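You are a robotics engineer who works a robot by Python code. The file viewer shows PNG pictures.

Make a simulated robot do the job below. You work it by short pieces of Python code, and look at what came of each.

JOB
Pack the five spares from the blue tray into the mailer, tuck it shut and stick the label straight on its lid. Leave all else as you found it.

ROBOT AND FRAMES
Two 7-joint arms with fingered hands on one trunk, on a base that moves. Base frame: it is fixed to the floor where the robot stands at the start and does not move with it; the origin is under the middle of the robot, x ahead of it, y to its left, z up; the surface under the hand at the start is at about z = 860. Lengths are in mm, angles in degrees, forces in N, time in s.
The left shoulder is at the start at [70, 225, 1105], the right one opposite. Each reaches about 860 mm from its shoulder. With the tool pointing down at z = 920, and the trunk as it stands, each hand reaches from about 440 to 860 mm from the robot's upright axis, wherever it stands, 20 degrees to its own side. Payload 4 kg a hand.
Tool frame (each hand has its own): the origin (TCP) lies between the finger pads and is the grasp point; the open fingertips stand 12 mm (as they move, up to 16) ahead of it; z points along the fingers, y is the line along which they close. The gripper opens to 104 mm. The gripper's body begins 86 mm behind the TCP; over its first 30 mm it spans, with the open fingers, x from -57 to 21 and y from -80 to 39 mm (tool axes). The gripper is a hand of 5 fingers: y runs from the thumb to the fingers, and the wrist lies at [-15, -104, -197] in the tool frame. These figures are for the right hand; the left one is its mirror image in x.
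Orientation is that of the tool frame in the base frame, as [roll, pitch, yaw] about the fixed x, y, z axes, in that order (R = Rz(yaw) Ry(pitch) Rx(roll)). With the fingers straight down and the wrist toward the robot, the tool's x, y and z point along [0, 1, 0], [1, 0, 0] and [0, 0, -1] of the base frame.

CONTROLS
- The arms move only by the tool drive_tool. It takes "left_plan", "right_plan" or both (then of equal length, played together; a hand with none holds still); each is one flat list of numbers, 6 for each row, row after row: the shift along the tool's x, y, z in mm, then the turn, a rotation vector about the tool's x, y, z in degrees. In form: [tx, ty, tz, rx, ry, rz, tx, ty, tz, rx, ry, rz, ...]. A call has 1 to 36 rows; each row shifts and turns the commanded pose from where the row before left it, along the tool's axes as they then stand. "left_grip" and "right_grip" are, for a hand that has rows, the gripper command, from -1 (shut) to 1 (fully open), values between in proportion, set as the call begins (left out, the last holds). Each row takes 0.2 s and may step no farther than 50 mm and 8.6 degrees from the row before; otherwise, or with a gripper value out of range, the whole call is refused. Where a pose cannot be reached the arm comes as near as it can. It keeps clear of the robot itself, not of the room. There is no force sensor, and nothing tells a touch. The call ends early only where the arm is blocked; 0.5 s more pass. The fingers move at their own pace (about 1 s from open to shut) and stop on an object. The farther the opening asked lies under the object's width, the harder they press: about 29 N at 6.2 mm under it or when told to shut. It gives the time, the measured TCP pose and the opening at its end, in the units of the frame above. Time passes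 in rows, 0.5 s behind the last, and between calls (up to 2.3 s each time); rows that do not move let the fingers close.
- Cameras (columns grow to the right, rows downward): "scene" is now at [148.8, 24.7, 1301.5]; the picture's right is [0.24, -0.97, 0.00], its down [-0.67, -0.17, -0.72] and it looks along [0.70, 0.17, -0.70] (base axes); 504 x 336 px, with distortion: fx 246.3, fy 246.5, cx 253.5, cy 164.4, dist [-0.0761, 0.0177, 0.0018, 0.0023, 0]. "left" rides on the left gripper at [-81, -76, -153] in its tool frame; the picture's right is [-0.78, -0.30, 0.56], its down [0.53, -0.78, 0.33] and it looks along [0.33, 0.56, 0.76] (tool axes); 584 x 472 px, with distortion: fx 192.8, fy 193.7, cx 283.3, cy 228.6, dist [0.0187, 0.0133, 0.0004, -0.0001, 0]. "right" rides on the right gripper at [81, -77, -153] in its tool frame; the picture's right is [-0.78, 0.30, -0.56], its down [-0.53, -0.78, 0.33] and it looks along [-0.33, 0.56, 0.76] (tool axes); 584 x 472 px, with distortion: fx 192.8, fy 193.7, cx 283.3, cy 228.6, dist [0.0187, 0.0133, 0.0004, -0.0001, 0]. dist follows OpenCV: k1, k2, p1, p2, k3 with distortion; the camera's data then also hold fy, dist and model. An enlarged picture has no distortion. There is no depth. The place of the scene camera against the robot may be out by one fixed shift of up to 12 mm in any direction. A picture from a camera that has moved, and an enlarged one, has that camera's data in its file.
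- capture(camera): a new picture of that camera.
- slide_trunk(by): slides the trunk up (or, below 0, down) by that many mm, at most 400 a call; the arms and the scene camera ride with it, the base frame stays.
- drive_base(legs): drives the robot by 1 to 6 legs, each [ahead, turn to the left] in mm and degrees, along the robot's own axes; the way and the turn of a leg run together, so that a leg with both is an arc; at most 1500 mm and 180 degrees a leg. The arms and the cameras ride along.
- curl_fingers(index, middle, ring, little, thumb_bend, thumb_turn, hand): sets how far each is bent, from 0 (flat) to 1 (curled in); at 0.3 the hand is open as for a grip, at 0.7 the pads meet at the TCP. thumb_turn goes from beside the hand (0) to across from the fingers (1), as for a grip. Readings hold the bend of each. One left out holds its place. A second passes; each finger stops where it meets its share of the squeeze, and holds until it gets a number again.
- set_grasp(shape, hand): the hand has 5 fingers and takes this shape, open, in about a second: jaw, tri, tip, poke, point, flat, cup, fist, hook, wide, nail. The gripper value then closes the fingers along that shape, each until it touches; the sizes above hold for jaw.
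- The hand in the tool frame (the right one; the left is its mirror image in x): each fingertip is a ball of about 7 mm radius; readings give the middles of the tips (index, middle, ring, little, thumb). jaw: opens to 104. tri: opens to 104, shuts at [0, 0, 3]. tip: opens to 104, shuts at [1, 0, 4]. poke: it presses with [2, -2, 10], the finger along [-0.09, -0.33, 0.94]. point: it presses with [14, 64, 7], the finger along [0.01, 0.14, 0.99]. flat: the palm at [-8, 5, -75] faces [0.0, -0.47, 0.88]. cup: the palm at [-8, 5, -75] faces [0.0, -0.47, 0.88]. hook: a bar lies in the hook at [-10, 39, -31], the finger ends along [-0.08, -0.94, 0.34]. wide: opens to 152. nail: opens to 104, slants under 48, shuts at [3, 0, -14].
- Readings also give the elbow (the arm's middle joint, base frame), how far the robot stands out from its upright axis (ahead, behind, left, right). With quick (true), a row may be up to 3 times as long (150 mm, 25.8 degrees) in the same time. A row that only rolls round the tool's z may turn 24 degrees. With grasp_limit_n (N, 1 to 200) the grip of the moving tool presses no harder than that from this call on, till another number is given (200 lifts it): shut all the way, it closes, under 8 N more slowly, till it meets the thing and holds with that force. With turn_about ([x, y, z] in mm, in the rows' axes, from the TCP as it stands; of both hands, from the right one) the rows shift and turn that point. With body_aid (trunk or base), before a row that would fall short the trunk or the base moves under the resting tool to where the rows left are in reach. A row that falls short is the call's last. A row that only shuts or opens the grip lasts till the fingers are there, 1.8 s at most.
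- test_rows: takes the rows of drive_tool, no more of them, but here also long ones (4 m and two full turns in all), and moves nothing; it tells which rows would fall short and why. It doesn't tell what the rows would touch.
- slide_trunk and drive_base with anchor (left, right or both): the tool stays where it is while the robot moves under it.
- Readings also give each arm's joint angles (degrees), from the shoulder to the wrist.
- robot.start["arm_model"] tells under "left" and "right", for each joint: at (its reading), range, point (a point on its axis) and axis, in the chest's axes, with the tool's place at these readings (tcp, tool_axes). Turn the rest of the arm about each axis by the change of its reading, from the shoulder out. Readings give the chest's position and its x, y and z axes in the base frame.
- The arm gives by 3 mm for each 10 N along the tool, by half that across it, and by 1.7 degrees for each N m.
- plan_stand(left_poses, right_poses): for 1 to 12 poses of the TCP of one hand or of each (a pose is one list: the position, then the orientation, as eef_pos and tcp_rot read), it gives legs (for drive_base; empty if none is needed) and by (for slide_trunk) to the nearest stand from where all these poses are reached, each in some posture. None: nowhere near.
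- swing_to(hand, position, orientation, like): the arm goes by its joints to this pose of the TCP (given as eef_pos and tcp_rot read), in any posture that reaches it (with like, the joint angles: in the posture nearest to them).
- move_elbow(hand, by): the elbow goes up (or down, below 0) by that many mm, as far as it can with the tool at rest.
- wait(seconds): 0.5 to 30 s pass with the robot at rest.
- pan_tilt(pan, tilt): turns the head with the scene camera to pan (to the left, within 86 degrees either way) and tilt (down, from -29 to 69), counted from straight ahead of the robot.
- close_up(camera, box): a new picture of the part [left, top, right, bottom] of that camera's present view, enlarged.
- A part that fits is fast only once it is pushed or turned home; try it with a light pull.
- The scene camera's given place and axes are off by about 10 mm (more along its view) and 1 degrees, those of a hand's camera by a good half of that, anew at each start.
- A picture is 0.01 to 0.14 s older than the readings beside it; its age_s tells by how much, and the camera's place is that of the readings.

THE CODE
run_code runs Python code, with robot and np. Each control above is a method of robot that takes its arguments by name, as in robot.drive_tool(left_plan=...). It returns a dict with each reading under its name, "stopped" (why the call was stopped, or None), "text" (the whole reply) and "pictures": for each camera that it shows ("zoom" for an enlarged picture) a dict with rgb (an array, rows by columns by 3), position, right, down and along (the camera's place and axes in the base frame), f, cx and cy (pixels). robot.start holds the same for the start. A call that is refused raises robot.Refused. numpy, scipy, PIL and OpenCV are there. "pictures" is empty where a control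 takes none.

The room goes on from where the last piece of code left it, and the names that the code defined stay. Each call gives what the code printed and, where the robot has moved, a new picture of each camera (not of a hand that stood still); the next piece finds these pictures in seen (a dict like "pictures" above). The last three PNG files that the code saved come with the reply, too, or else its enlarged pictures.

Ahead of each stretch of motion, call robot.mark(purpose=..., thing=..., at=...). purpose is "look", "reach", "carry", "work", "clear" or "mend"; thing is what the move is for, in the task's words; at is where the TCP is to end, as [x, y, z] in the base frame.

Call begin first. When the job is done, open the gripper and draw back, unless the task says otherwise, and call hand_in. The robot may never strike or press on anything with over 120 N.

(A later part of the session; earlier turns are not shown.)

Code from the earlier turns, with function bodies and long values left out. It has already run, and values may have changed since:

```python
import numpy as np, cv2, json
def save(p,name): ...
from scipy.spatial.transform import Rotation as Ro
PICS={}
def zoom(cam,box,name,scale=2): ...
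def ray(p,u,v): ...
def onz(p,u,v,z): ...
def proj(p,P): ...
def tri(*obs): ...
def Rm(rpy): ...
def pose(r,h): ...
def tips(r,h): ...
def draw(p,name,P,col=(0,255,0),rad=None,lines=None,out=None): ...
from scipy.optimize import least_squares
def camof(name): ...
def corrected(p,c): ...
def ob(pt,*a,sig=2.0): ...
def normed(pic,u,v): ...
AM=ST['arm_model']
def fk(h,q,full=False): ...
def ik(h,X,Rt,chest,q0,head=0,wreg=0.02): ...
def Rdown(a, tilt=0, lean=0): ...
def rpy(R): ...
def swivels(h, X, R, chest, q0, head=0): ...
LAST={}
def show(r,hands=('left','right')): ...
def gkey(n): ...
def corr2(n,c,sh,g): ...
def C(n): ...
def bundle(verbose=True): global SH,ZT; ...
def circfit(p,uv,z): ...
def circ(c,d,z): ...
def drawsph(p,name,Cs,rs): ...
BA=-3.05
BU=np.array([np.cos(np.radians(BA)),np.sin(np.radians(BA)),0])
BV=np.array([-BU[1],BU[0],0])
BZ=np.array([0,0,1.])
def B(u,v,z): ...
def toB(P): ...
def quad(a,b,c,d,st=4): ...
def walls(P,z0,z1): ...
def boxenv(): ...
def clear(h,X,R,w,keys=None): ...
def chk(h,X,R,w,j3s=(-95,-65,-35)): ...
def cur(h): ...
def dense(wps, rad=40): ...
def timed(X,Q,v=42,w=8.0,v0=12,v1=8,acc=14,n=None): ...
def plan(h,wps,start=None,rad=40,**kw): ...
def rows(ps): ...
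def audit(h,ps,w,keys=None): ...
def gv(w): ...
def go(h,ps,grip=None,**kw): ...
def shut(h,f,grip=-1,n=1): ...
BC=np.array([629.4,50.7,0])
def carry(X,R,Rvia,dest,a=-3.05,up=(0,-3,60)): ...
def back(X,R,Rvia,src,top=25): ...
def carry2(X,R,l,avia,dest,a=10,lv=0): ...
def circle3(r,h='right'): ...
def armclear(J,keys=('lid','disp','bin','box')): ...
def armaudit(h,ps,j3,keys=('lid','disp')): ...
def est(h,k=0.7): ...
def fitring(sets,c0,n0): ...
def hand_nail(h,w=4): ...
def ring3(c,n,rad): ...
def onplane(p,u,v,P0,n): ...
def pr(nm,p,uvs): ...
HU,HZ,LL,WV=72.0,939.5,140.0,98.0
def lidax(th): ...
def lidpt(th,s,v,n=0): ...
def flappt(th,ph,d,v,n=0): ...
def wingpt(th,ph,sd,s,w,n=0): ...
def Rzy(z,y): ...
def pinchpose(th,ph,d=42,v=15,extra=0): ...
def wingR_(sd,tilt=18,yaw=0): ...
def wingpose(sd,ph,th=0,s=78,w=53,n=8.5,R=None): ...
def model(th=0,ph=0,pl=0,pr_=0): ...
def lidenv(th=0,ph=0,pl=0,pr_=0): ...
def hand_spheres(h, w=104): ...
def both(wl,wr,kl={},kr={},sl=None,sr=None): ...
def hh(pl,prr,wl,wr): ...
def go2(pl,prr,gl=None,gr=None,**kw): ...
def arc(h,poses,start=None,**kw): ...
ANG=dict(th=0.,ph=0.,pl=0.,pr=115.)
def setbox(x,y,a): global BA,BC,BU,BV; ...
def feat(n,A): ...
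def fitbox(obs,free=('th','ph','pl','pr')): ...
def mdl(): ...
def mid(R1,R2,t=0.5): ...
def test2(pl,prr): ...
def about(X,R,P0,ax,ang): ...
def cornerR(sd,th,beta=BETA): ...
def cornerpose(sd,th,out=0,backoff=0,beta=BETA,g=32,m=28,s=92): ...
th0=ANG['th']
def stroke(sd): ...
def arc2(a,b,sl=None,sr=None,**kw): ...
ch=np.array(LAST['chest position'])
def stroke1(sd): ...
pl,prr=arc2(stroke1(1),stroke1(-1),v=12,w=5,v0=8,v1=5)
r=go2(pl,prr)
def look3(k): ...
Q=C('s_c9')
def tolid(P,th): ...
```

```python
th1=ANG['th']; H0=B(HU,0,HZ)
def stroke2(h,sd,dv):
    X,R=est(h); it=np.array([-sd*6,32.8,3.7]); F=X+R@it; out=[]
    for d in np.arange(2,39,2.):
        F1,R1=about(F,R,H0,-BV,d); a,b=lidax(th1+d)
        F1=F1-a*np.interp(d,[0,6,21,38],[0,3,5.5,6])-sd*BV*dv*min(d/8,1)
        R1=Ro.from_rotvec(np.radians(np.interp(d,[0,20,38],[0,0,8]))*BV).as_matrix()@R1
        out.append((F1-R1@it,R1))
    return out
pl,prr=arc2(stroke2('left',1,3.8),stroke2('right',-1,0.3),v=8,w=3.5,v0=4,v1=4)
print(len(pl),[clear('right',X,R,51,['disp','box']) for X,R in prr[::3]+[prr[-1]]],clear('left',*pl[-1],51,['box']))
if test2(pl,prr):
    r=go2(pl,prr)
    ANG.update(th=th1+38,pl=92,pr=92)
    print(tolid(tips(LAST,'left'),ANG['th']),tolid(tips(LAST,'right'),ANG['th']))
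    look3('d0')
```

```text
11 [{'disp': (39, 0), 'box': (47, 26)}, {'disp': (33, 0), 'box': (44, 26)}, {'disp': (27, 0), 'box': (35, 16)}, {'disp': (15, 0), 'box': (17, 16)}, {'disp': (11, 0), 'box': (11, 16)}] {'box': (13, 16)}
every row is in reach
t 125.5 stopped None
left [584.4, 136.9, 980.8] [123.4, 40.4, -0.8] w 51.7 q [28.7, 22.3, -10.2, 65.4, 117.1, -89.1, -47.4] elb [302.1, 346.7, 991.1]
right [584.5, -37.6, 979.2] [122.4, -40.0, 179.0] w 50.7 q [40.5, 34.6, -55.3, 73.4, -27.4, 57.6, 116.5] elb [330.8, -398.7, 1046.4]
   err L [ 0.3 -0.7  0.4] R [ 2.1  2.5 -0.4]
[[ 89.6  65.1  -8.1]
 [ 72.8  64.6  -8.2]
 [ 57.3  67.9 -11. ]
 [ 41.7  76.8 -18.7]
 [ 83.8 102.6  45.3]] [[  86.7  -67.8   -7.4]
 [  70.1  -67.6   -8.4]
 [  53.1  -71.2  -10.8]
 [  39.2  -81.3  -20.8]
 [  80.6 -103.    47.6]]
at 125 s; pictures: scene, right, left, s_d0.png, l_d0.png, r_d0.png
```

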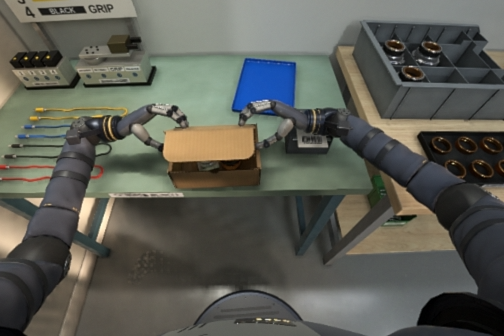

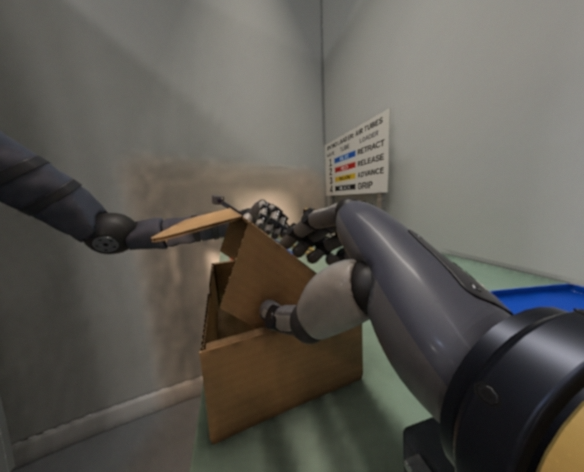

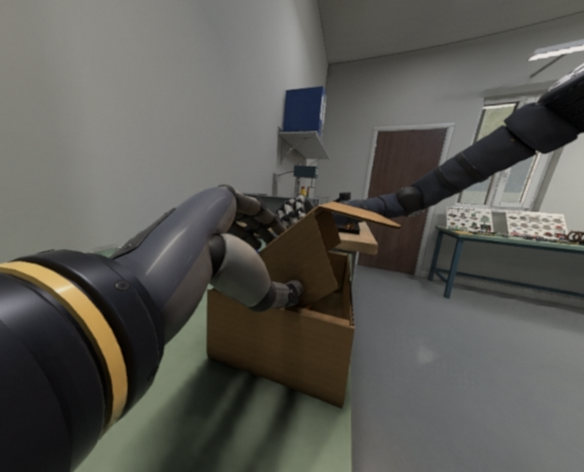

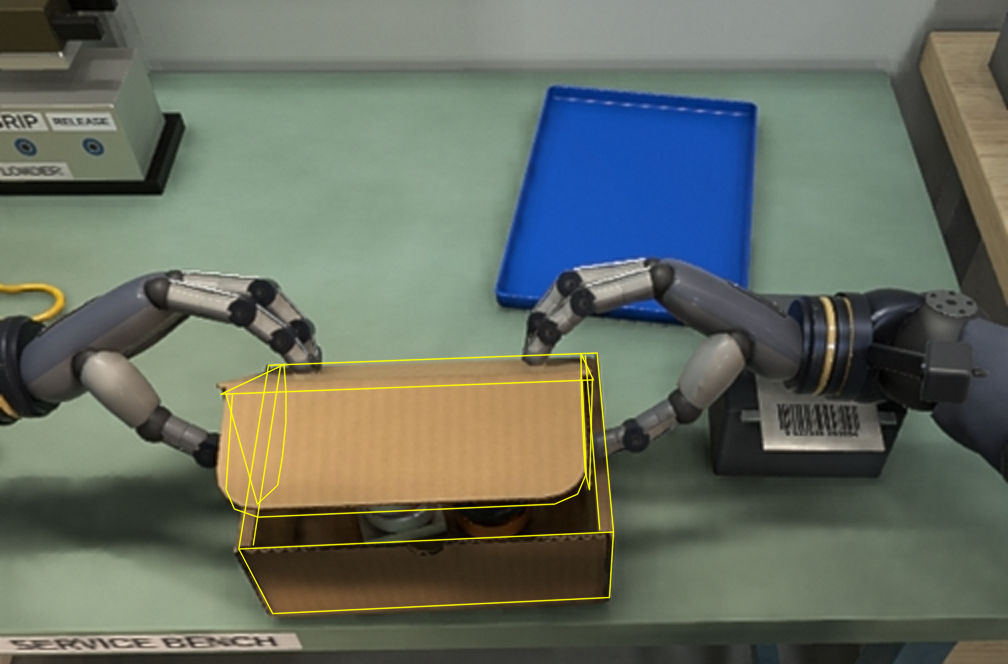

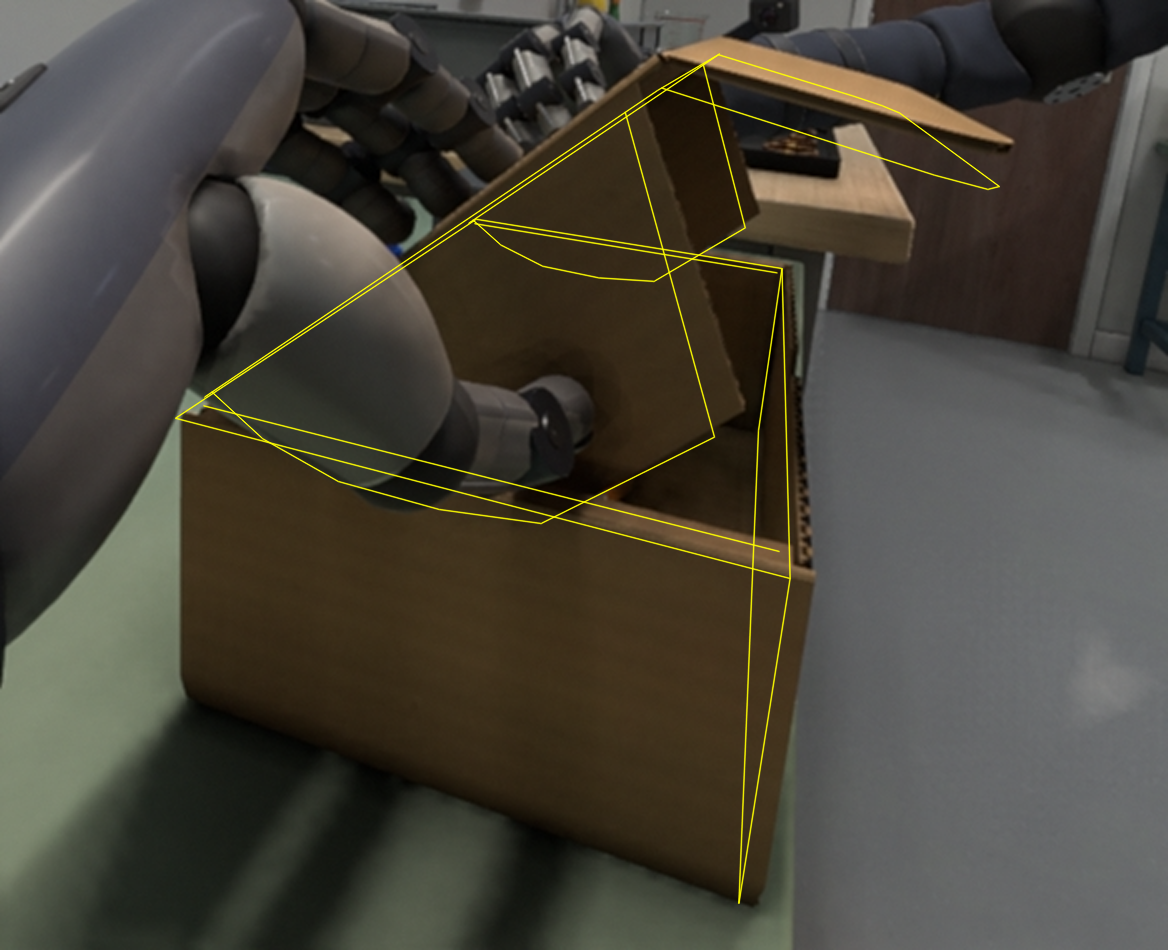

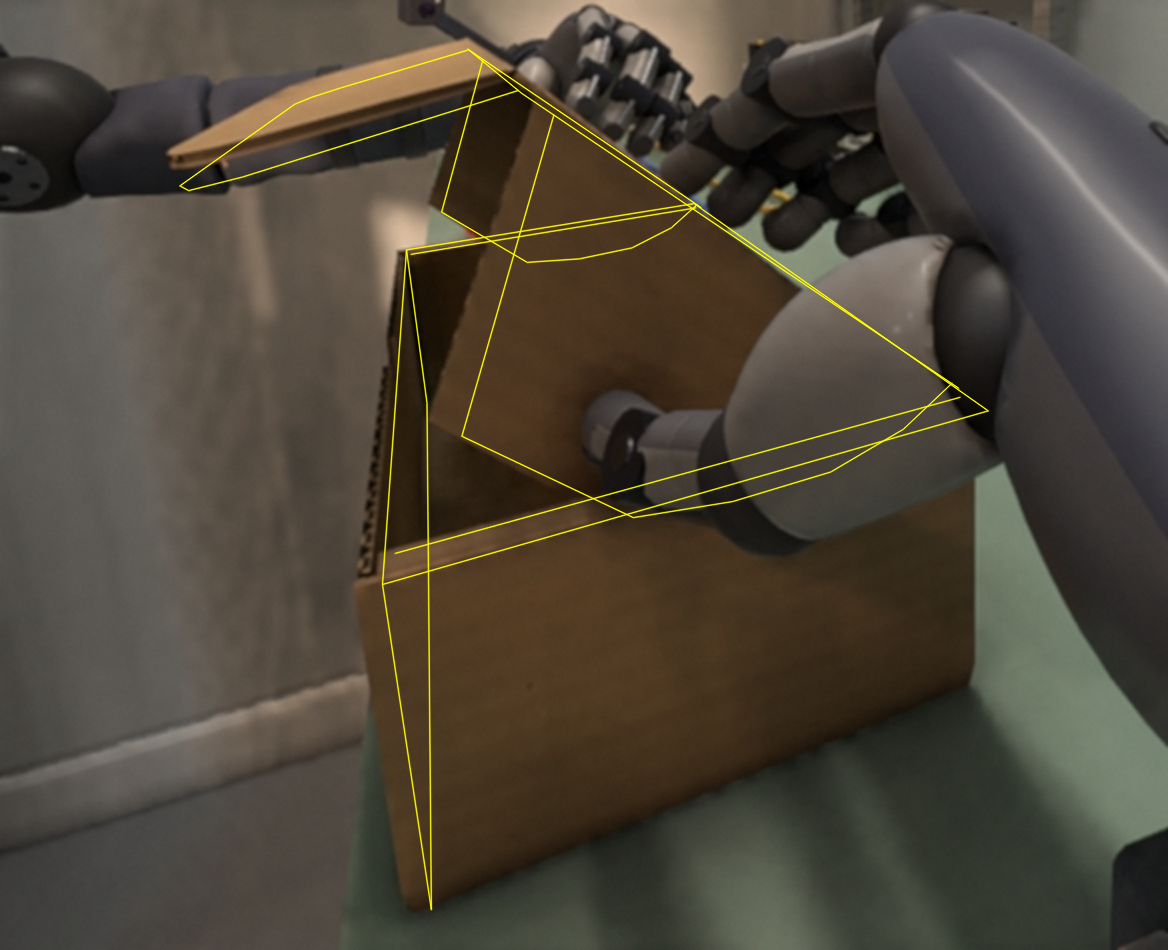

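```python
fitbox([('s_d0','FtL',234,549),('s_d0','FbL',270,613),('s_d0','FbR',609,598),('s_d0','FtR',613,532),('s_d0','lidL',218,386),('s_d0','flapL',226,498),('s_d0','flapR',573,490),
        ('l_d0','FtL',814,573),('l_d0','FbL',758,903),('l_d0','lidL',662,56),('l_d0','tipL',745,410),('l_d0','tipR',759,212),('l_d0','flapL',1008,146),('l_d0','BtL',183,414),
        ('r_d0','FtR',356,582),('r_d0','FbR',410,910),('r_d0','lidR',514,72),('r_d0','tipR',430,420),('r_d0','tipL',430,203),('r_d0','flapR',172,160)])
th2=ANG['th'];ph2=ANG['ph']
print(tolid(tips(LAST,'left'),th2),tolid(tips(LAST,'right'),th2))
XL,RL=est('left');XR,RR=est('right')
itL=np.array([-5.8,32.7,3.9]);FL=XL+RL@itL; sL,vL,nL=tolid(FL,th2)
def holdpose(th,beta,s,v,n):
    R=cornerR(1,th,beta); return lidpt(th,s,v,n)-R@itL,R
def tuckR(t): 
    c,s=np.cos(np.radians(t)),np.sin(np.radians(t)); return Rzy(s*BU-c*BZ,c*BU+s*BZ)
def tuckpose(th,ph,d,t,n=-8.5,v=12):
    R=tuckR(t); return flappt(th,ph,d,v,n)-R@np.array([-2.5,32.5,3.8]),R
TH=54
wl=[holdpose(th2+1,40,sL,vL,nL)+(5,),holdpose(TH,62,sL,vL,nL)]
Xt,Rt=tuckpose(TH,ph2,57,28,n=-22)
wr=[(XR-BV*25+BZ*32+BU*6,RR,20),(B(-45,-150,1075),mid(RR,Rt,0.45),50),(Xt+BZ*38-BV*25,Rt,25),(Xt,Rt)]
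pl,prr=both(wl,wr,dict(v0=4,v1=4),dict(v0=8,v1=8))
lidenv(TH-3,ph2,90,90)
audit('left',pl,51);audit('right',prr,51);print(hh(pl,prr,51,51));test2(pl,prr)
q=np.array(LAST['right_joint angles'])
for X,R in prr[::2]+[prr[-1]]+[tuckpose(TH,113,57,55)]:
    q,e,J=ik('right',X,R,ch,q);print(np.round(q),round(e,1),np.round(J[3]),np.round(J[5]))
```

```text
box [581.7  51.   -0.9] {'th': 47.0, 'ph': 51.7, 'pl': 94.8, 'pr': 89.4} res mm [3.1 3.4 3.7 3.9 1.1 1.1 2.1 2.7 2.3 2.4 3.  1.9 1.9 2.1 1.3 1.2 0.2 2.
 1.6 2. ]
[[ 86.9  64.8  -6.9]
 [ 70.2  64.3  -7.7]
 [ 54.8  67.6 -11.2]
 [ 39.6  76.7 -19.5]
 [ 79.  102.   46.4]] [[  83.5  -68.2   -6.9]
 [  66.9  -67.9   -8.6]
 [  50.1  -71.4  -11.7]
 [  36.6  -81.4  -22.3]
 [  74.9 -103.6   47.7]]
15 rows {'box': (13, 'row', 0, 'sph', 16), 'lid': (-4, 'row', 14, 'sph', 17), 'disp': (255, 'row', 6, 'sph', 20), 'tray': (211, 'row', 9, 'sph', 26), 'bin': (546, 'row', 0, 'sph', 20), 'flap': (46, 'row', 8, 'sph', 17), 'wl': (-4, 'row', 0, 'sph', 16), 'wr': (156, 'row', 4, 'sph', 20)}
   every row is in reach
15 rows {'box': (11, 'row', 0, 'sph', 16), 'lid': (6, 'row', 0, 'sph', 20), 'disp': (10, 'row', 0, 'sph', 0), 'tray': (143, 'row', 0, 'sph', 6), 'bin': (131, 'row', 2, 'sph', 0), 'flap': (7, 'row', 15, 'sph', 17), 'wl': (97, 'row', 15, 'sph', 17), 'wr': (-1, 'row', 0, 'sph', 16)}
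   right hand would fall short: row 10, 11, 12, 13 (row 10: joint 4 at its end (1 is at the shoulder); short by 26.0 mm and 8.0 degrees; another posture of the arm reaches the last pose; with body_aid the robot looks for a place from which the rows are in reach)
[120, 129, 148, 160, 170, 180, 186, 186, 181, 168, 154, 143, 136, 128, 114, 107]
right hand would fall short: row 10, 11, 12, 13 (row 10: joint 4 at its end (1 is at the shoulder); short by 26.0 mm and 8.0 degrees; another posture of the arm reaches the last pose; with body_aid the robot looks for a place from which the rows are in reach)
[ 41.  34. -55.  73. -28.  58. 117.] 0.0 [ 331. -398. 1046.] [ 603. -261.  983.]
[ 42.  40. -55.  80. -27.  54. 121.] 0.0 [ 322. -428. 1065.] [ 596. -286. 1022.]
[ 43.  55. -59. 103. -33.  29. 131.] 0.0 [ 284. -488. 1110.] [ 526. -295. 1083.]
[ 77.  67. -98. 123. -28.  -1. 134.] 0.1 [ 282. -522. 1215.] [ 456. -278. 1135.]
[  94.   63. -115.  138.   -2.  -34.  112.] 0.0 [ 307. -511. 1255.] [ 391. -224. 1169.]
[  84.   42. -102.  143.    9.  -74.  105.] 14.4 [ 394. -434. 1219.] [ 349. -129. 1182.]
[  84.   14. -103.  141.   15. -114.  113.] 0.0 [ 461. -285. 1211.] [ 285.  -31. 1182.]
[ 101.  -11. -116.  128.   41. -114.  141.] 0.0 [ 455. -146. 1303.] [ 264.   48. 1153.]
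[  99.  -13. -117.  126.   40. -114.  142.] 0.0 [ 454. -137. 1294.] [ 264.   56. 1141.]
[  92.  -22. -143.  110.   22. -114.  153.] 30.5 [ 440.  -91. 1245.] [ 297.   41. 1002.]
at 125 s; pictures: scene
```

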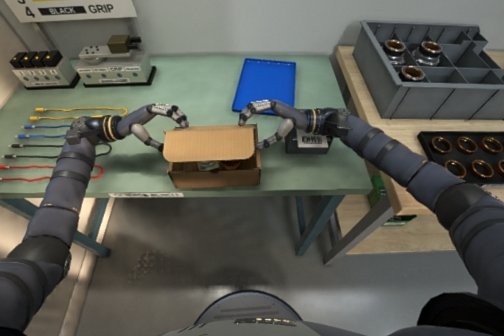

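```python
thR=np.array([0,-59.6,2.3])
def tuckR(t,a=0): return Rdown(BA+a)@Ro.from_euler('x',-t,degrees=True).as_matrix()
print(tuckR(15)[:,2])
def tuckpose(th,ph,d,t=16,n=-9,v=-5,a=8):
    R=tuckR(t,a); return flappt(th,ph,d,v,n)-R@thR,R
Xt,Rt=tuckpose(TH,ph2,56,10,n=-22)
wr=[(XR-BV*25+BZ*32+BU*6,RR,20),(B(-15,-130,1085),mid(RR,Rt,0.5),50),(Xt+BZ*35-BV*25,Rt,25),(Xt,Rt)]
pl,prr=both(wl,wr,dict(v0=4,v1=4),dict(v0=8,v1=8))
audit('right',prr,104);print(hh(pl,prr,51,104));test2(pl,prr)
print([clear('right',X,R,104,['lid','flap','wr','box']) for X,R in prr[:5]])
tk=[tuckpose(TH,p,56,10+8*(p-ph2)/(113-ph2)) for p in np.linspace(ph2,113,13)]
q=np.array(LAST['right_joint angles'])
for X,R in prr[::2]+[prr[-1]]+tk[::4]:
    q,e,J=ik('right',X,R,ch,q);print(np.round(q),round(e,1),np.round(J[3]),np.round(J[5]))
for (X,R),p in zip(tk[::3],np.linspace(ph2,113,13)[::3]):
    lidenv(TH,p,90,90);print(round(p),clear('right',X,R,104,['lid','flap','box']),hh([pl[-1]],[(X,R)],51,104))
full=prr+arc('right',tk,start=prr[-1],v=12)[1:]
test2(pl+[pl[-1]]*(len(full)-len(pl)),full)
```

```text
[ 0.3 -0.  -1. ]
14 rows {'box': (3, 'row', 0, 'sph', 16), 'lid': (28, 'row', 0, 'sph', 20), 'disp': (10, 'row', 0, 'sph', 0), 'tray': (143, 'row', 0, 'sph', 6), 'bin': (132, 'row', 2, 'sph', 0), 'flap': (7, 'row', 14, 'sph', 16), 'wl': (86, 'row', 14, 'sph', 17), 'wr': (13, 'row', 0, 'sph', 16)}
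   every row is in reach
[108, 119, 138, 147, 154, 160, 163, 161, 153, 140, 124, 106, 86, 61, 48]
every row is in reach
[{'lid': (28, 20), 'flap': (60, 17), 'wr': (13, 16), 'box': (3, 16)}, {'lid': (39, 20), 'flap': (62, 17), 'wr': (22, 16), 'box': (16, 16)}, {'lid': (49, 16), 'flap': (66, 16), 'wr': (37, 16), 'box': (42, 16)}, {'lid': (48, 16), 'flap': (58, 16), 'wr': (43, 16), 'box': (61, 16)}, {'lid': (48, 16), 'flap': (54, 16), 'wr': (46, 16), 'box': (77, 16)}]
[ 41.  34. -55.  73. -28.  58. 117.] 0.0 [ 331. -398. 1046.] [ 603. -261.  983.]
[ 43.  40. -55.  80. -28.  54. 122.] 0.0 [ 325. -427. 1067.] [ 598. -285. 1025.]
[ 50.  53. -64. 100. -38.  31. 139.] 0.0 [ 308. -479. 1123.] [ 549. -285. 1100.]
[  97.   58. -115.  116.  -38.    4.  156.] 0.1 [ 328. -497. 1267.] [ 501. -260. 1166.]
[ 129.   38. -146.  126.   -9.  -20.  149.] 0.0 [ 355. -422. 1407.] [ 460. -203. 1213.]
[ 139.   14. -146.  129.   21.  -35.  148.] 0.0 [ 364. -298. 1483.] [ 428. -116. 1239.]
[ 145.   -8. -140.  123.   55.  -39.  141.] 0.0 [ 336. -165. 1510.] [ 406.  -15. 1247.]
[ 141.  -16. -139.  118.   59.  -42.  142.] 0.0 [ 348. -122. 1486.] [ 404.   23. 1217.]
[ 141.  -16. -139.  118.   59.  -42.  142.] 0.0 [ 348. -122. 1486.] [ 404.   23. 1217.]
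[ 139.  -17. -140.  117.   57.  -43.  143.] 0.0 [ 357. -118. 1476.] [ 408.   23. 1204.]
[ 135.  -18. -141.  117.   51.  -47.  148.] 0.0 [ 369. -112. 1459.] [ 405.   22. 1181.]
[ 131.  -19. -143.  115.   47.  -51.  152.] 0.0 [ 380. -106. 1443.] [ 409.   21. 1161.]
[ 128.  -20. -145.  113.   43.  -53.  154.] 0.0 [ 389. -103. 1429.] [ 417.   19. 1145.]
52 {'lid': (38, 17), 'flap': (1, 16), 'box': (73, 16)} [42]
67 {'lid': (31, 17), 'flap': (1, 16), 'box': (57, 16)} [39]
82 {'lid': (27, 17), 'flap': (1, 16), 'box': (43, 16)} [38]
98 {'lid': (28, 17), 'flap': (1, 16), 'box': (30, 16)} [38]
113 {'lid': (18, 13), 'flap': (1, 16), 'box': (24, 16)} [40]
every row is in reach
at 125 s; pictures: scene
```

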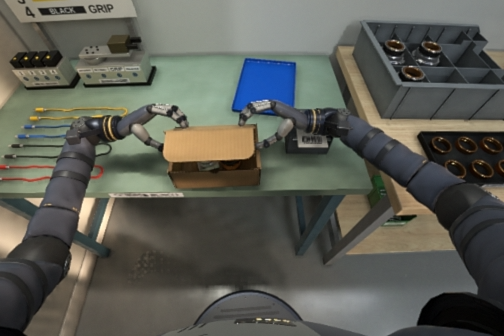

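```python
Xa,Ra=XR-BV*28+BZ*45+BU*6,RR
qa,e,_=ik('right',Xa,Ra,ch,np.array(LAST['right_joint angles']))
Xb2=Xt+BZ*35-BV*15
sol=swivels('right',Xb2,Rt,ch,np.array([55,20,-65,120,35,-100,65.]))
for q,e in sol: print(np.round(q),np.round(e))
qb=[q for q,e in sol if q[2]==-80][0]
lidenv(TH-2,ph2,90,90)
for t in np.linspace(0,1,11):
    x,R=fk('right',qa+(qb-qa)*t);print(round(t,1),toB(x+ch),np.round(R[:,2],2).tolist(),clear('right',x+ch,R,104,['lid','flap','box','disp']),hh([pl[-1]],[(x+ch,R)],51,104))
```

```text
[ 113.   12. -110.  120.   54.  -78.  110.] [ 443. -276. 1371.]
[ 96.  16. -95. 120.  46. -91.  99.] [ 460. -296. 1281.]
[  79.   15.  -80.  120.   36. -103.   86.] [ 457. -292. 1192.]
[  62.   10.  -65.  120.   21. -112.   69.] [ 432. -263. 1103.]
0.0 [   9.7 -117.3 1024.3] [-0.33, 0.85, -0.41] {'lid': (46, 16), 'flap': (62, 16), 'box': (53, 16), 'disp': (60, 0)} [146]
0.1 [  47.9  -72.7 1068.5] [-0.16, 0.92, -0.36] {'lid': (24, 16), 'flap': (43, 16), 'box': (80, 16), 'disp': (84, 0)} [139]
0.2 [  77.5  -36.5 1107.3] [-0.02, 0.95, -0.31] {'lid': (71, 16), 'flap': (79, 16), 'box': (122, 16), 'disp': (113, 0)} [116]
0.3 [  97.7   -6.9 1135.9] [0.11, 0.95, -0.3] {'lid': (105, 16), 'flap': (109, 16), 'box': (149, 16), 'disp': (142, 0)} [97]
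0.4 [ 107.6   17.7 1151.8] [0.21, 0.92, -0.34] {'lid': (108, 0), 'flap': (111, 0), 'box': (167, 16), 'disp': (171, 0)} [91]
0.5 [ 106.1   37.7 1154.6] [0.27, 0.87, -0.42] {'lid': (112, 0), 'flap': (114, 0), 'box': (174, 16), 'disp': (205, 0)} [82]
0.6 [  92.8   51.5 1145.5] [0.3, 0.79, -0.54] {'lid': (113, 16), 'flap': (113, 16), 'box': (171, 16), 'disp': (239, 0)} [68]
0.7 [  68.3   56.2 1128. ] [0.29, 0.67, -0.68] {'lid': (86, 16), 'flap': (86, 16), 'box': (161, 16), 'disp': (257, 6)} [59]
0.8 [  34.8   48.4 1106.6] [0.26, 0.51, -0.82] {'lid': (55, 16), 'flap': (55, 16), 'box': (147, 16), 'disp': (264, 8)} [64]
0.9 [  -3.9   25.8 1087. ] [0.21, 0.29, -0.93] {'lid': (42, 16), 'flap': (41, 16), 'box': (124, 16), 'disp': (239, 26)} [65]
1.0 [ -43.4  -11.9 1075.4] [0.17, 0.02, -0.98] {'lid': (65, 16), 'flap': (43, 16), 'box': (119, 16), 'disp': (213, 23)} [77]
at 125 s; pictures: none, as the robot has not moved
```

```python
def follow(h,ps,j3s,q0):
    q=np.array(q0,float); keep=[0,1,3,4,5,6]; rg=np.array(AM[h]['range'])
    for (X,R),j3 in zip(ps,j3s):
        def f(v):
            x,Rr_=fk(h,np.r_[v[:2],j3,v[2:]]); return np.r_[x-(X-ch),3*np.degrees(Ro.from_matrix(R.T@Rr_).as_rotvec()),0.001*(v-q[keep])]
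        s=least_squares(f,q[keep],max_nfev=60); q=np.r_[s.x[:2],j3,s.x[2:]]; print(np.round(q),round(np.linalg.norm(s.fun[:6]),1))
follow('right',prr,np.linspace(-55,-72,len(prr)),LAST['right_joint angles'])
```

```text
[ 40.  34. -55.  73. -28.  58. 117.] 0.0
[ 42.  36. -56.  74. -26.  58. 117.] 0.0
[ 44.  41. -57.  80. -26.  53. 121.] 0.0
[ 45.  47. -59.  91. -31.  42. 129.] 0.0
[ 48.  52. -60. 100. -42.  33. 142.] 0.0
[ 51.  56. -61. 109. -63.  27. 165.] 0.0
[ 54.  58. -62. 116. -91.  27. 196.] 0.0
[  58.   57.  -64.  122. -114.   34.  221.] 0.0
[  61.   53.  -65.  126. -128.   46.  236.] 0.0
[  64.   46.  -66.  129. -137.   61.  245.] 0.0
[  66.   37.  -67.  129. -142.   77.  251.] 0.0
[  67.   27.  -68.  127. -147.   92.  254.] 0.0
[  67.   16.  -70.  123. -152.  105.  255.] 0.0
[  63.   11.  -71.  119. -158.  108.  254.] 0.0
[  62.   10.  -72.  118. -160.  107.  254.] 0.0
at 125 s; pictures: none, as the robot has not moved
```

```python
qb=[q for q,e in sol if q[2]==-80][0]*0.6+[q for q,e in sol if q[2]==-65][0]*0.4
qb,e,_=ik('right',Xb2,Rt,ch,qb)
ts=np.linspace(0,1,13)
via=[Xa,B(-12,-105,1075),Xb2]
ref=np.array([(1-t)**2*via[0]+2*t*(1-t)*via[1]+t*t*via[2] for t in ts])
def qpath(c,t): return qa+(qb-qa)*t+c[:7]*4*t*(1-t)+c[7:]*10*t*(1-t)*(0.5-t)
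def f(c):
    return np.r_[np.concatenate([fk('right',qpath(c,t))[0]+ch-ref[i] for i,t in enumerate(ts)]),c*np.tile([.6,.6,4,.6,4,1,4],2)]
c=least_squares(f,np.zeros(14)).x
JP=[]
for t in np.linspace(0,1,21):
    x,R=fk('right',qpath(c,t));JP.append((x+ch,R))
    if round(t*20)%2==0: print(np.round(qpath(c,t)),toB(x+ch),min(v[0] for v in clear('right',x+ch,R,104,['lid','flap','box','disp']).values()),hh([pl[-1]],[(x+ch,R)],51,104))
path=[(XR-BV*15+BZ*20+BU*4,RR)]+JP+[(Xt+BZ*15-BV*3,Rt),(Xt,Rt)]
prr=arc('right',path,start=(XR,RR),v=30,w=7.5,v0=8,v1=8)
pl=plan('left',wl,start=(XL,RL),v0=4,v1=4,n=len(prr)-1)
audit('right',prr,104);print(hh(pl,prr,51,104))
full=prr+arc('right',tk,start=prr[-1],v=12)[1:]
test2(pl+[pl[-1]]*(len(full)-len(pl)),full)
```

```text
[ 44.  39. -54.  78. -26.  58. 122.] [   9.7 -117.3 1024.3] 46 [146]
[ 40.  47. -57.  92. -20.  38. 118.] [   6.2 -116.6 1028.3] 40 [154]
[ 38.  52. -59. 104. -14.  20. 113.] [   1.6 -110.4 1038.7] 27 [156]
[ 38.  54. -61. 114.  -8.   2. 109.] [  -3.5 -101.9 1050.3] 13 [156]
[ 40.  55. -62. 122.  -3. -15. 105.] [  -9.1  -92.8 1060. ] 2 [153]
[ 44.  53. -64. 128.   3. -32. 101.] [ -14.9  -83.3 1066.4] 10 [148]
[ 48.  48. -66. 132.   8. -48.  96.] [ -20.3  -72.7 1069.3] 17 [139]
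[ 54.  42. -68. 133.  14. -63.  92.] [ -24.9  -60.4 1069.4] 21 [126]
[ 59.  34. -70. 132.  19. -78.  88.] [ -28.8  -46.  1068.6] 25 [109]
[ 65.  25. -72. 127.  25. -92.  84.] [ -33.8  -29.6 1069.5] 31 [91]
[  72.   13.  -74.  120.   30. -107.   80.] [ -43.4  -11.9 1075.4] 43 [77]
18 rows {'box': (3, 'row', 0, 'sph', 16), 'lid': (12, 'row', 7, 'sph', 16), 'disp': (10, 'row', 0, 'sph', 0), 'tray': (143, 'row', 0, 'sph', 6), 'bin': (128, 'row', 2, 'sph', 0), 'flap': (2, 'row', 8, 'sph', 16), 'wl': (87, 'row', 18, 'sph', 17), 'wr': (13, 'row', 0, 'sph', 16)}
   every row is in reach
[108, 119, 137, 150, 154, 157, 159, 159, 158, 153, 145, 134, 122, 108, 96, 86, 78, 57, 48]
every row is in reach
at 125 s; pictures: scene
```

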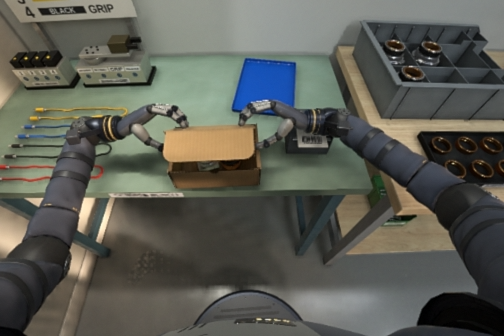

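```python
via=[Xa,B(-10,-125,1100),Xb2]
ref=np.array([(1-t)**2*via[0]+2*t*(1-t)*via[1]+t*t*via[2] for t in ts])
c=least_squares(f,c).x
JP=[(lambda x,R:(x+ch,R))(*fk('right',qpath(c,t))) for t in np.linspace(0,1,21)]
prr=arc('right',[(XR-BV*15+BZ*20+BU*4,RR)]+JP,start=(XR,RR),v=30,w=7.5,v0=8,v1=10)
pl=plan('left',wl,start=(XL,RL),v0=4,v1=4,n=len(prr)-1)
lidenv(49,ph2,90,90)
audit('right',prr,51);print([min(v[0] for v in clear('right',X,R,51,['lid','flap']).values()) for X,R in prr])
if test2(pl,prr):
    robot.mark(purpose='reach',thing='mailer (tuck flap)',at=[float(x) for x in Xt])
    r=go2(pl,prr)
    ANG.update(th=TH,pl=90,pr=90)
    print(tolid(tips(LAST,'left'),ANG['th']))
    look3('d1')
```

```text
17 rows {'box': (11, 'row', 0, 'sph', 16), 'lid': (4, 'row', 0, 'sph', 17), 'disp': (10, 'row', 0, 'sph', 0), 'tray': (143, 'row', 0, 'sph', 6), 'bin': (128, 'row', 3, 'sph', 0), 'flap': (16, 'row', 8, 'sph', 16), 'wl': (106, 'row', 17, 'sph', 17), 'wr': (-1, 'row', 0, 'sph', 16)}
   every row is in reach
[4, 13, 25, 28, 28, 24, 18, 13, 13, 20, 26, 29, 29, 29, 29, 30, 33, 36]
every row is in reach
t 129.4 stopped None
left [587.1, 145.0, 983.2] [151.5, 36.0, -1.1] w 50.8 q [45.0, 23.8, -23.6, 58.9, 104.6, -101.9, -48.0] elb [366.9, 350.2, 1053.6]
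right [535.5, 40.1, 1077.2] [170.2, -0.1, 97.2] w 50.1 q [92.5, 16.1, -92.7, 120.8, 44.7, -93.3, 97.4] elb [463.9, -297.9, 1270.7]
   err L [ 0.5 -1.5  0.3] R [-2.6  0.2  1.8]
[[ 86.4  64.7  -7.3]
 [ 70.   63.   -7.3]
 [ 54.5  64.6 -11.4]
 [ 38.9  68.9 -22.3]
 [ 81.1 122.   23.3]]
at 129 s; pictures: scene, right, left, s_d1.png, l_d1.png, r_d1.png
```

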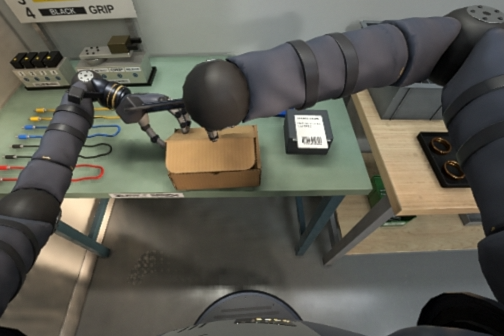

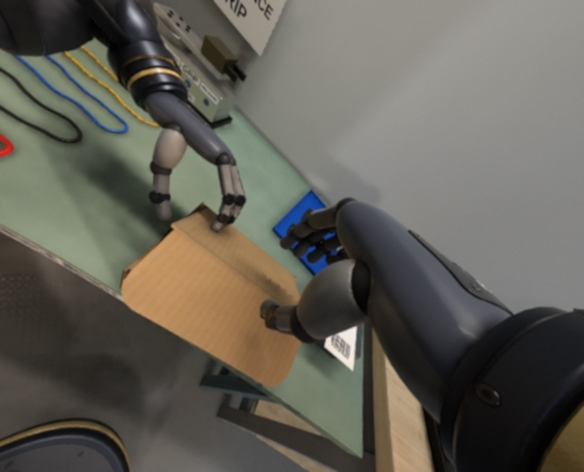

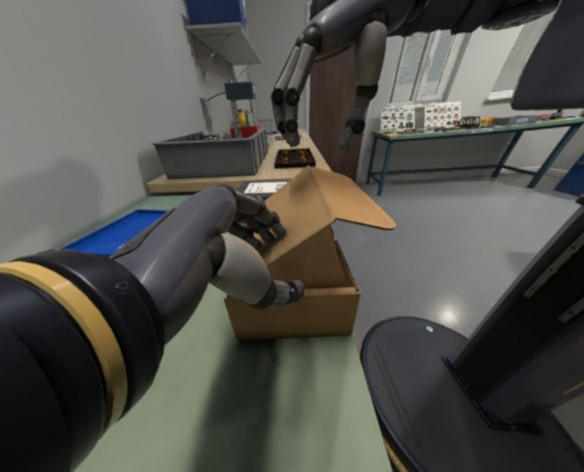

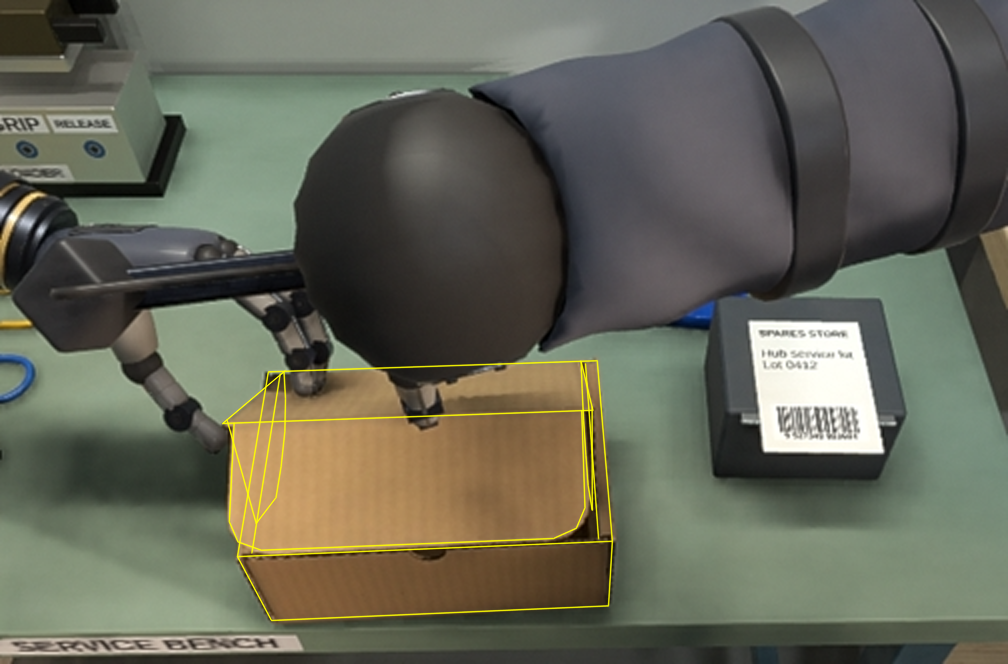

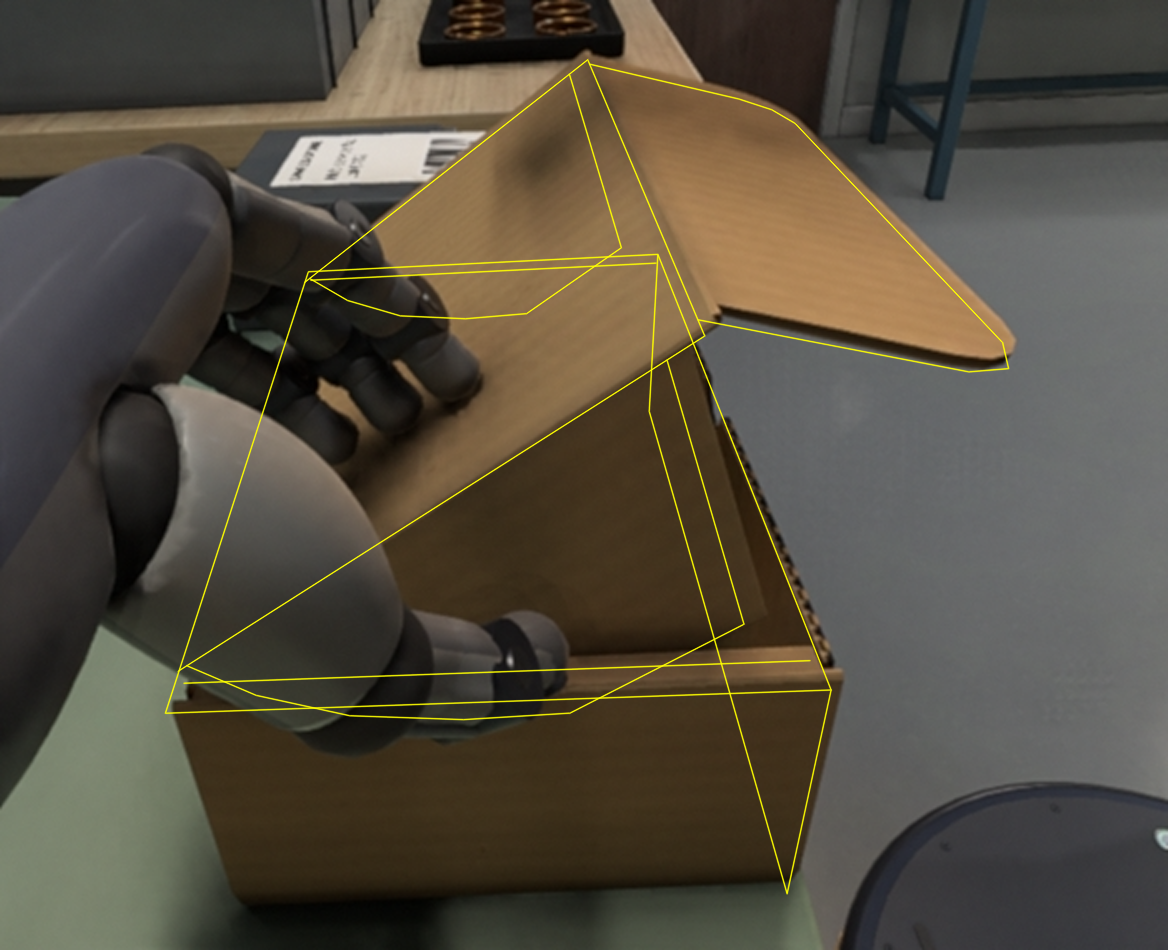

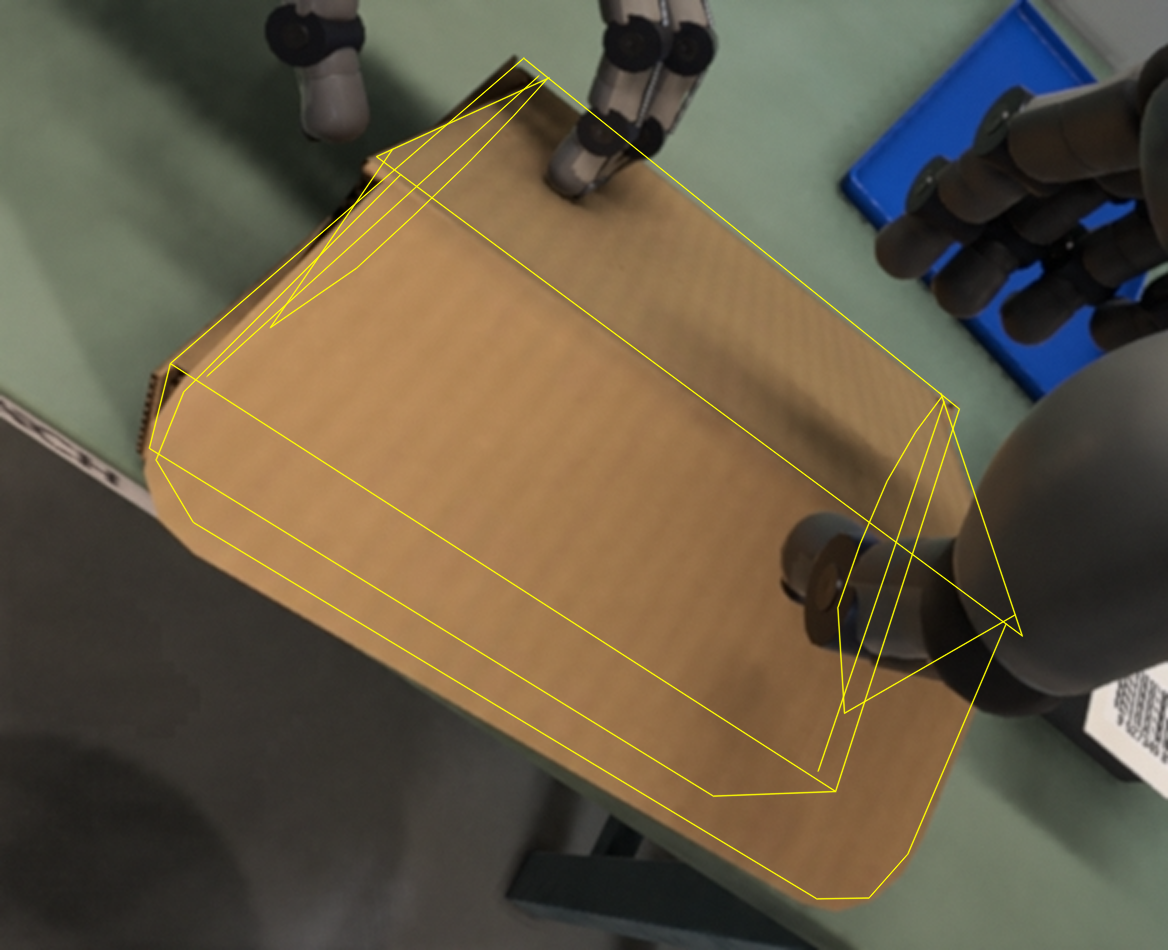

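```python
setbox(BC[0]-2,BC[1],BA)
tk=[tuckpose(TH,ph2,55,10,n=-30),tuckpose(TH,ph2,55,10,n=-16)]+[tuckpose(TH,p,55,10+8*(p-ph2)/(112-ph2)) for p in np.linspace(ph2,112,13)]
ps=arc('right',tk,v=10,v0=8,v1=5)
robot.mark(purpose='work',thing='mailer (tuck the flap in)',at=[float(x) for x in ps[-1][0]])
r=go('right',ps,1)
ANG.update(ph=112)
print(toB(tips(r,'right')),tolid(tips(r,'left'),TH))
look3('d2')
```

```text
t 132.1 stopped None
right [570.6, 53.6, 991.7] [162.4, 0.0, 97.3] w 94.4 q [85.5, 13.0, -105.1, 114.1, 24.9, -87.2, 103.8] elb [463.8, -279.3, 1216.8]
   tips [[6.3, 57.7, 3.3], [-11.1, 59.2, 4.0], [-28.3, 60.1, 0.0], [-43.2, 56.0, -18.0], [-0.8, -60.3, 0.6]]  err [-1.2 -0.4  0.5]
[[  45.4   16.7 1006. ]
 [  49.5   -0.3 1005.8]
 [  51.6  -17.4 1009.9]
 [  44.5  -33.5 1025.8]
 [ -65.7   -6.6  972.9]] [[ 84.9  64.6  -7.5]
 [ 68.5  62.9  -7.5]
 [ 53.   64.5 -11.5]
 [ 37.4  68.8 -22.5]
 [ 79.7 122.   23.1]]
at 132 s; pictures: scene, right, s_d2.png, l_d2.png, r_d2.png
```

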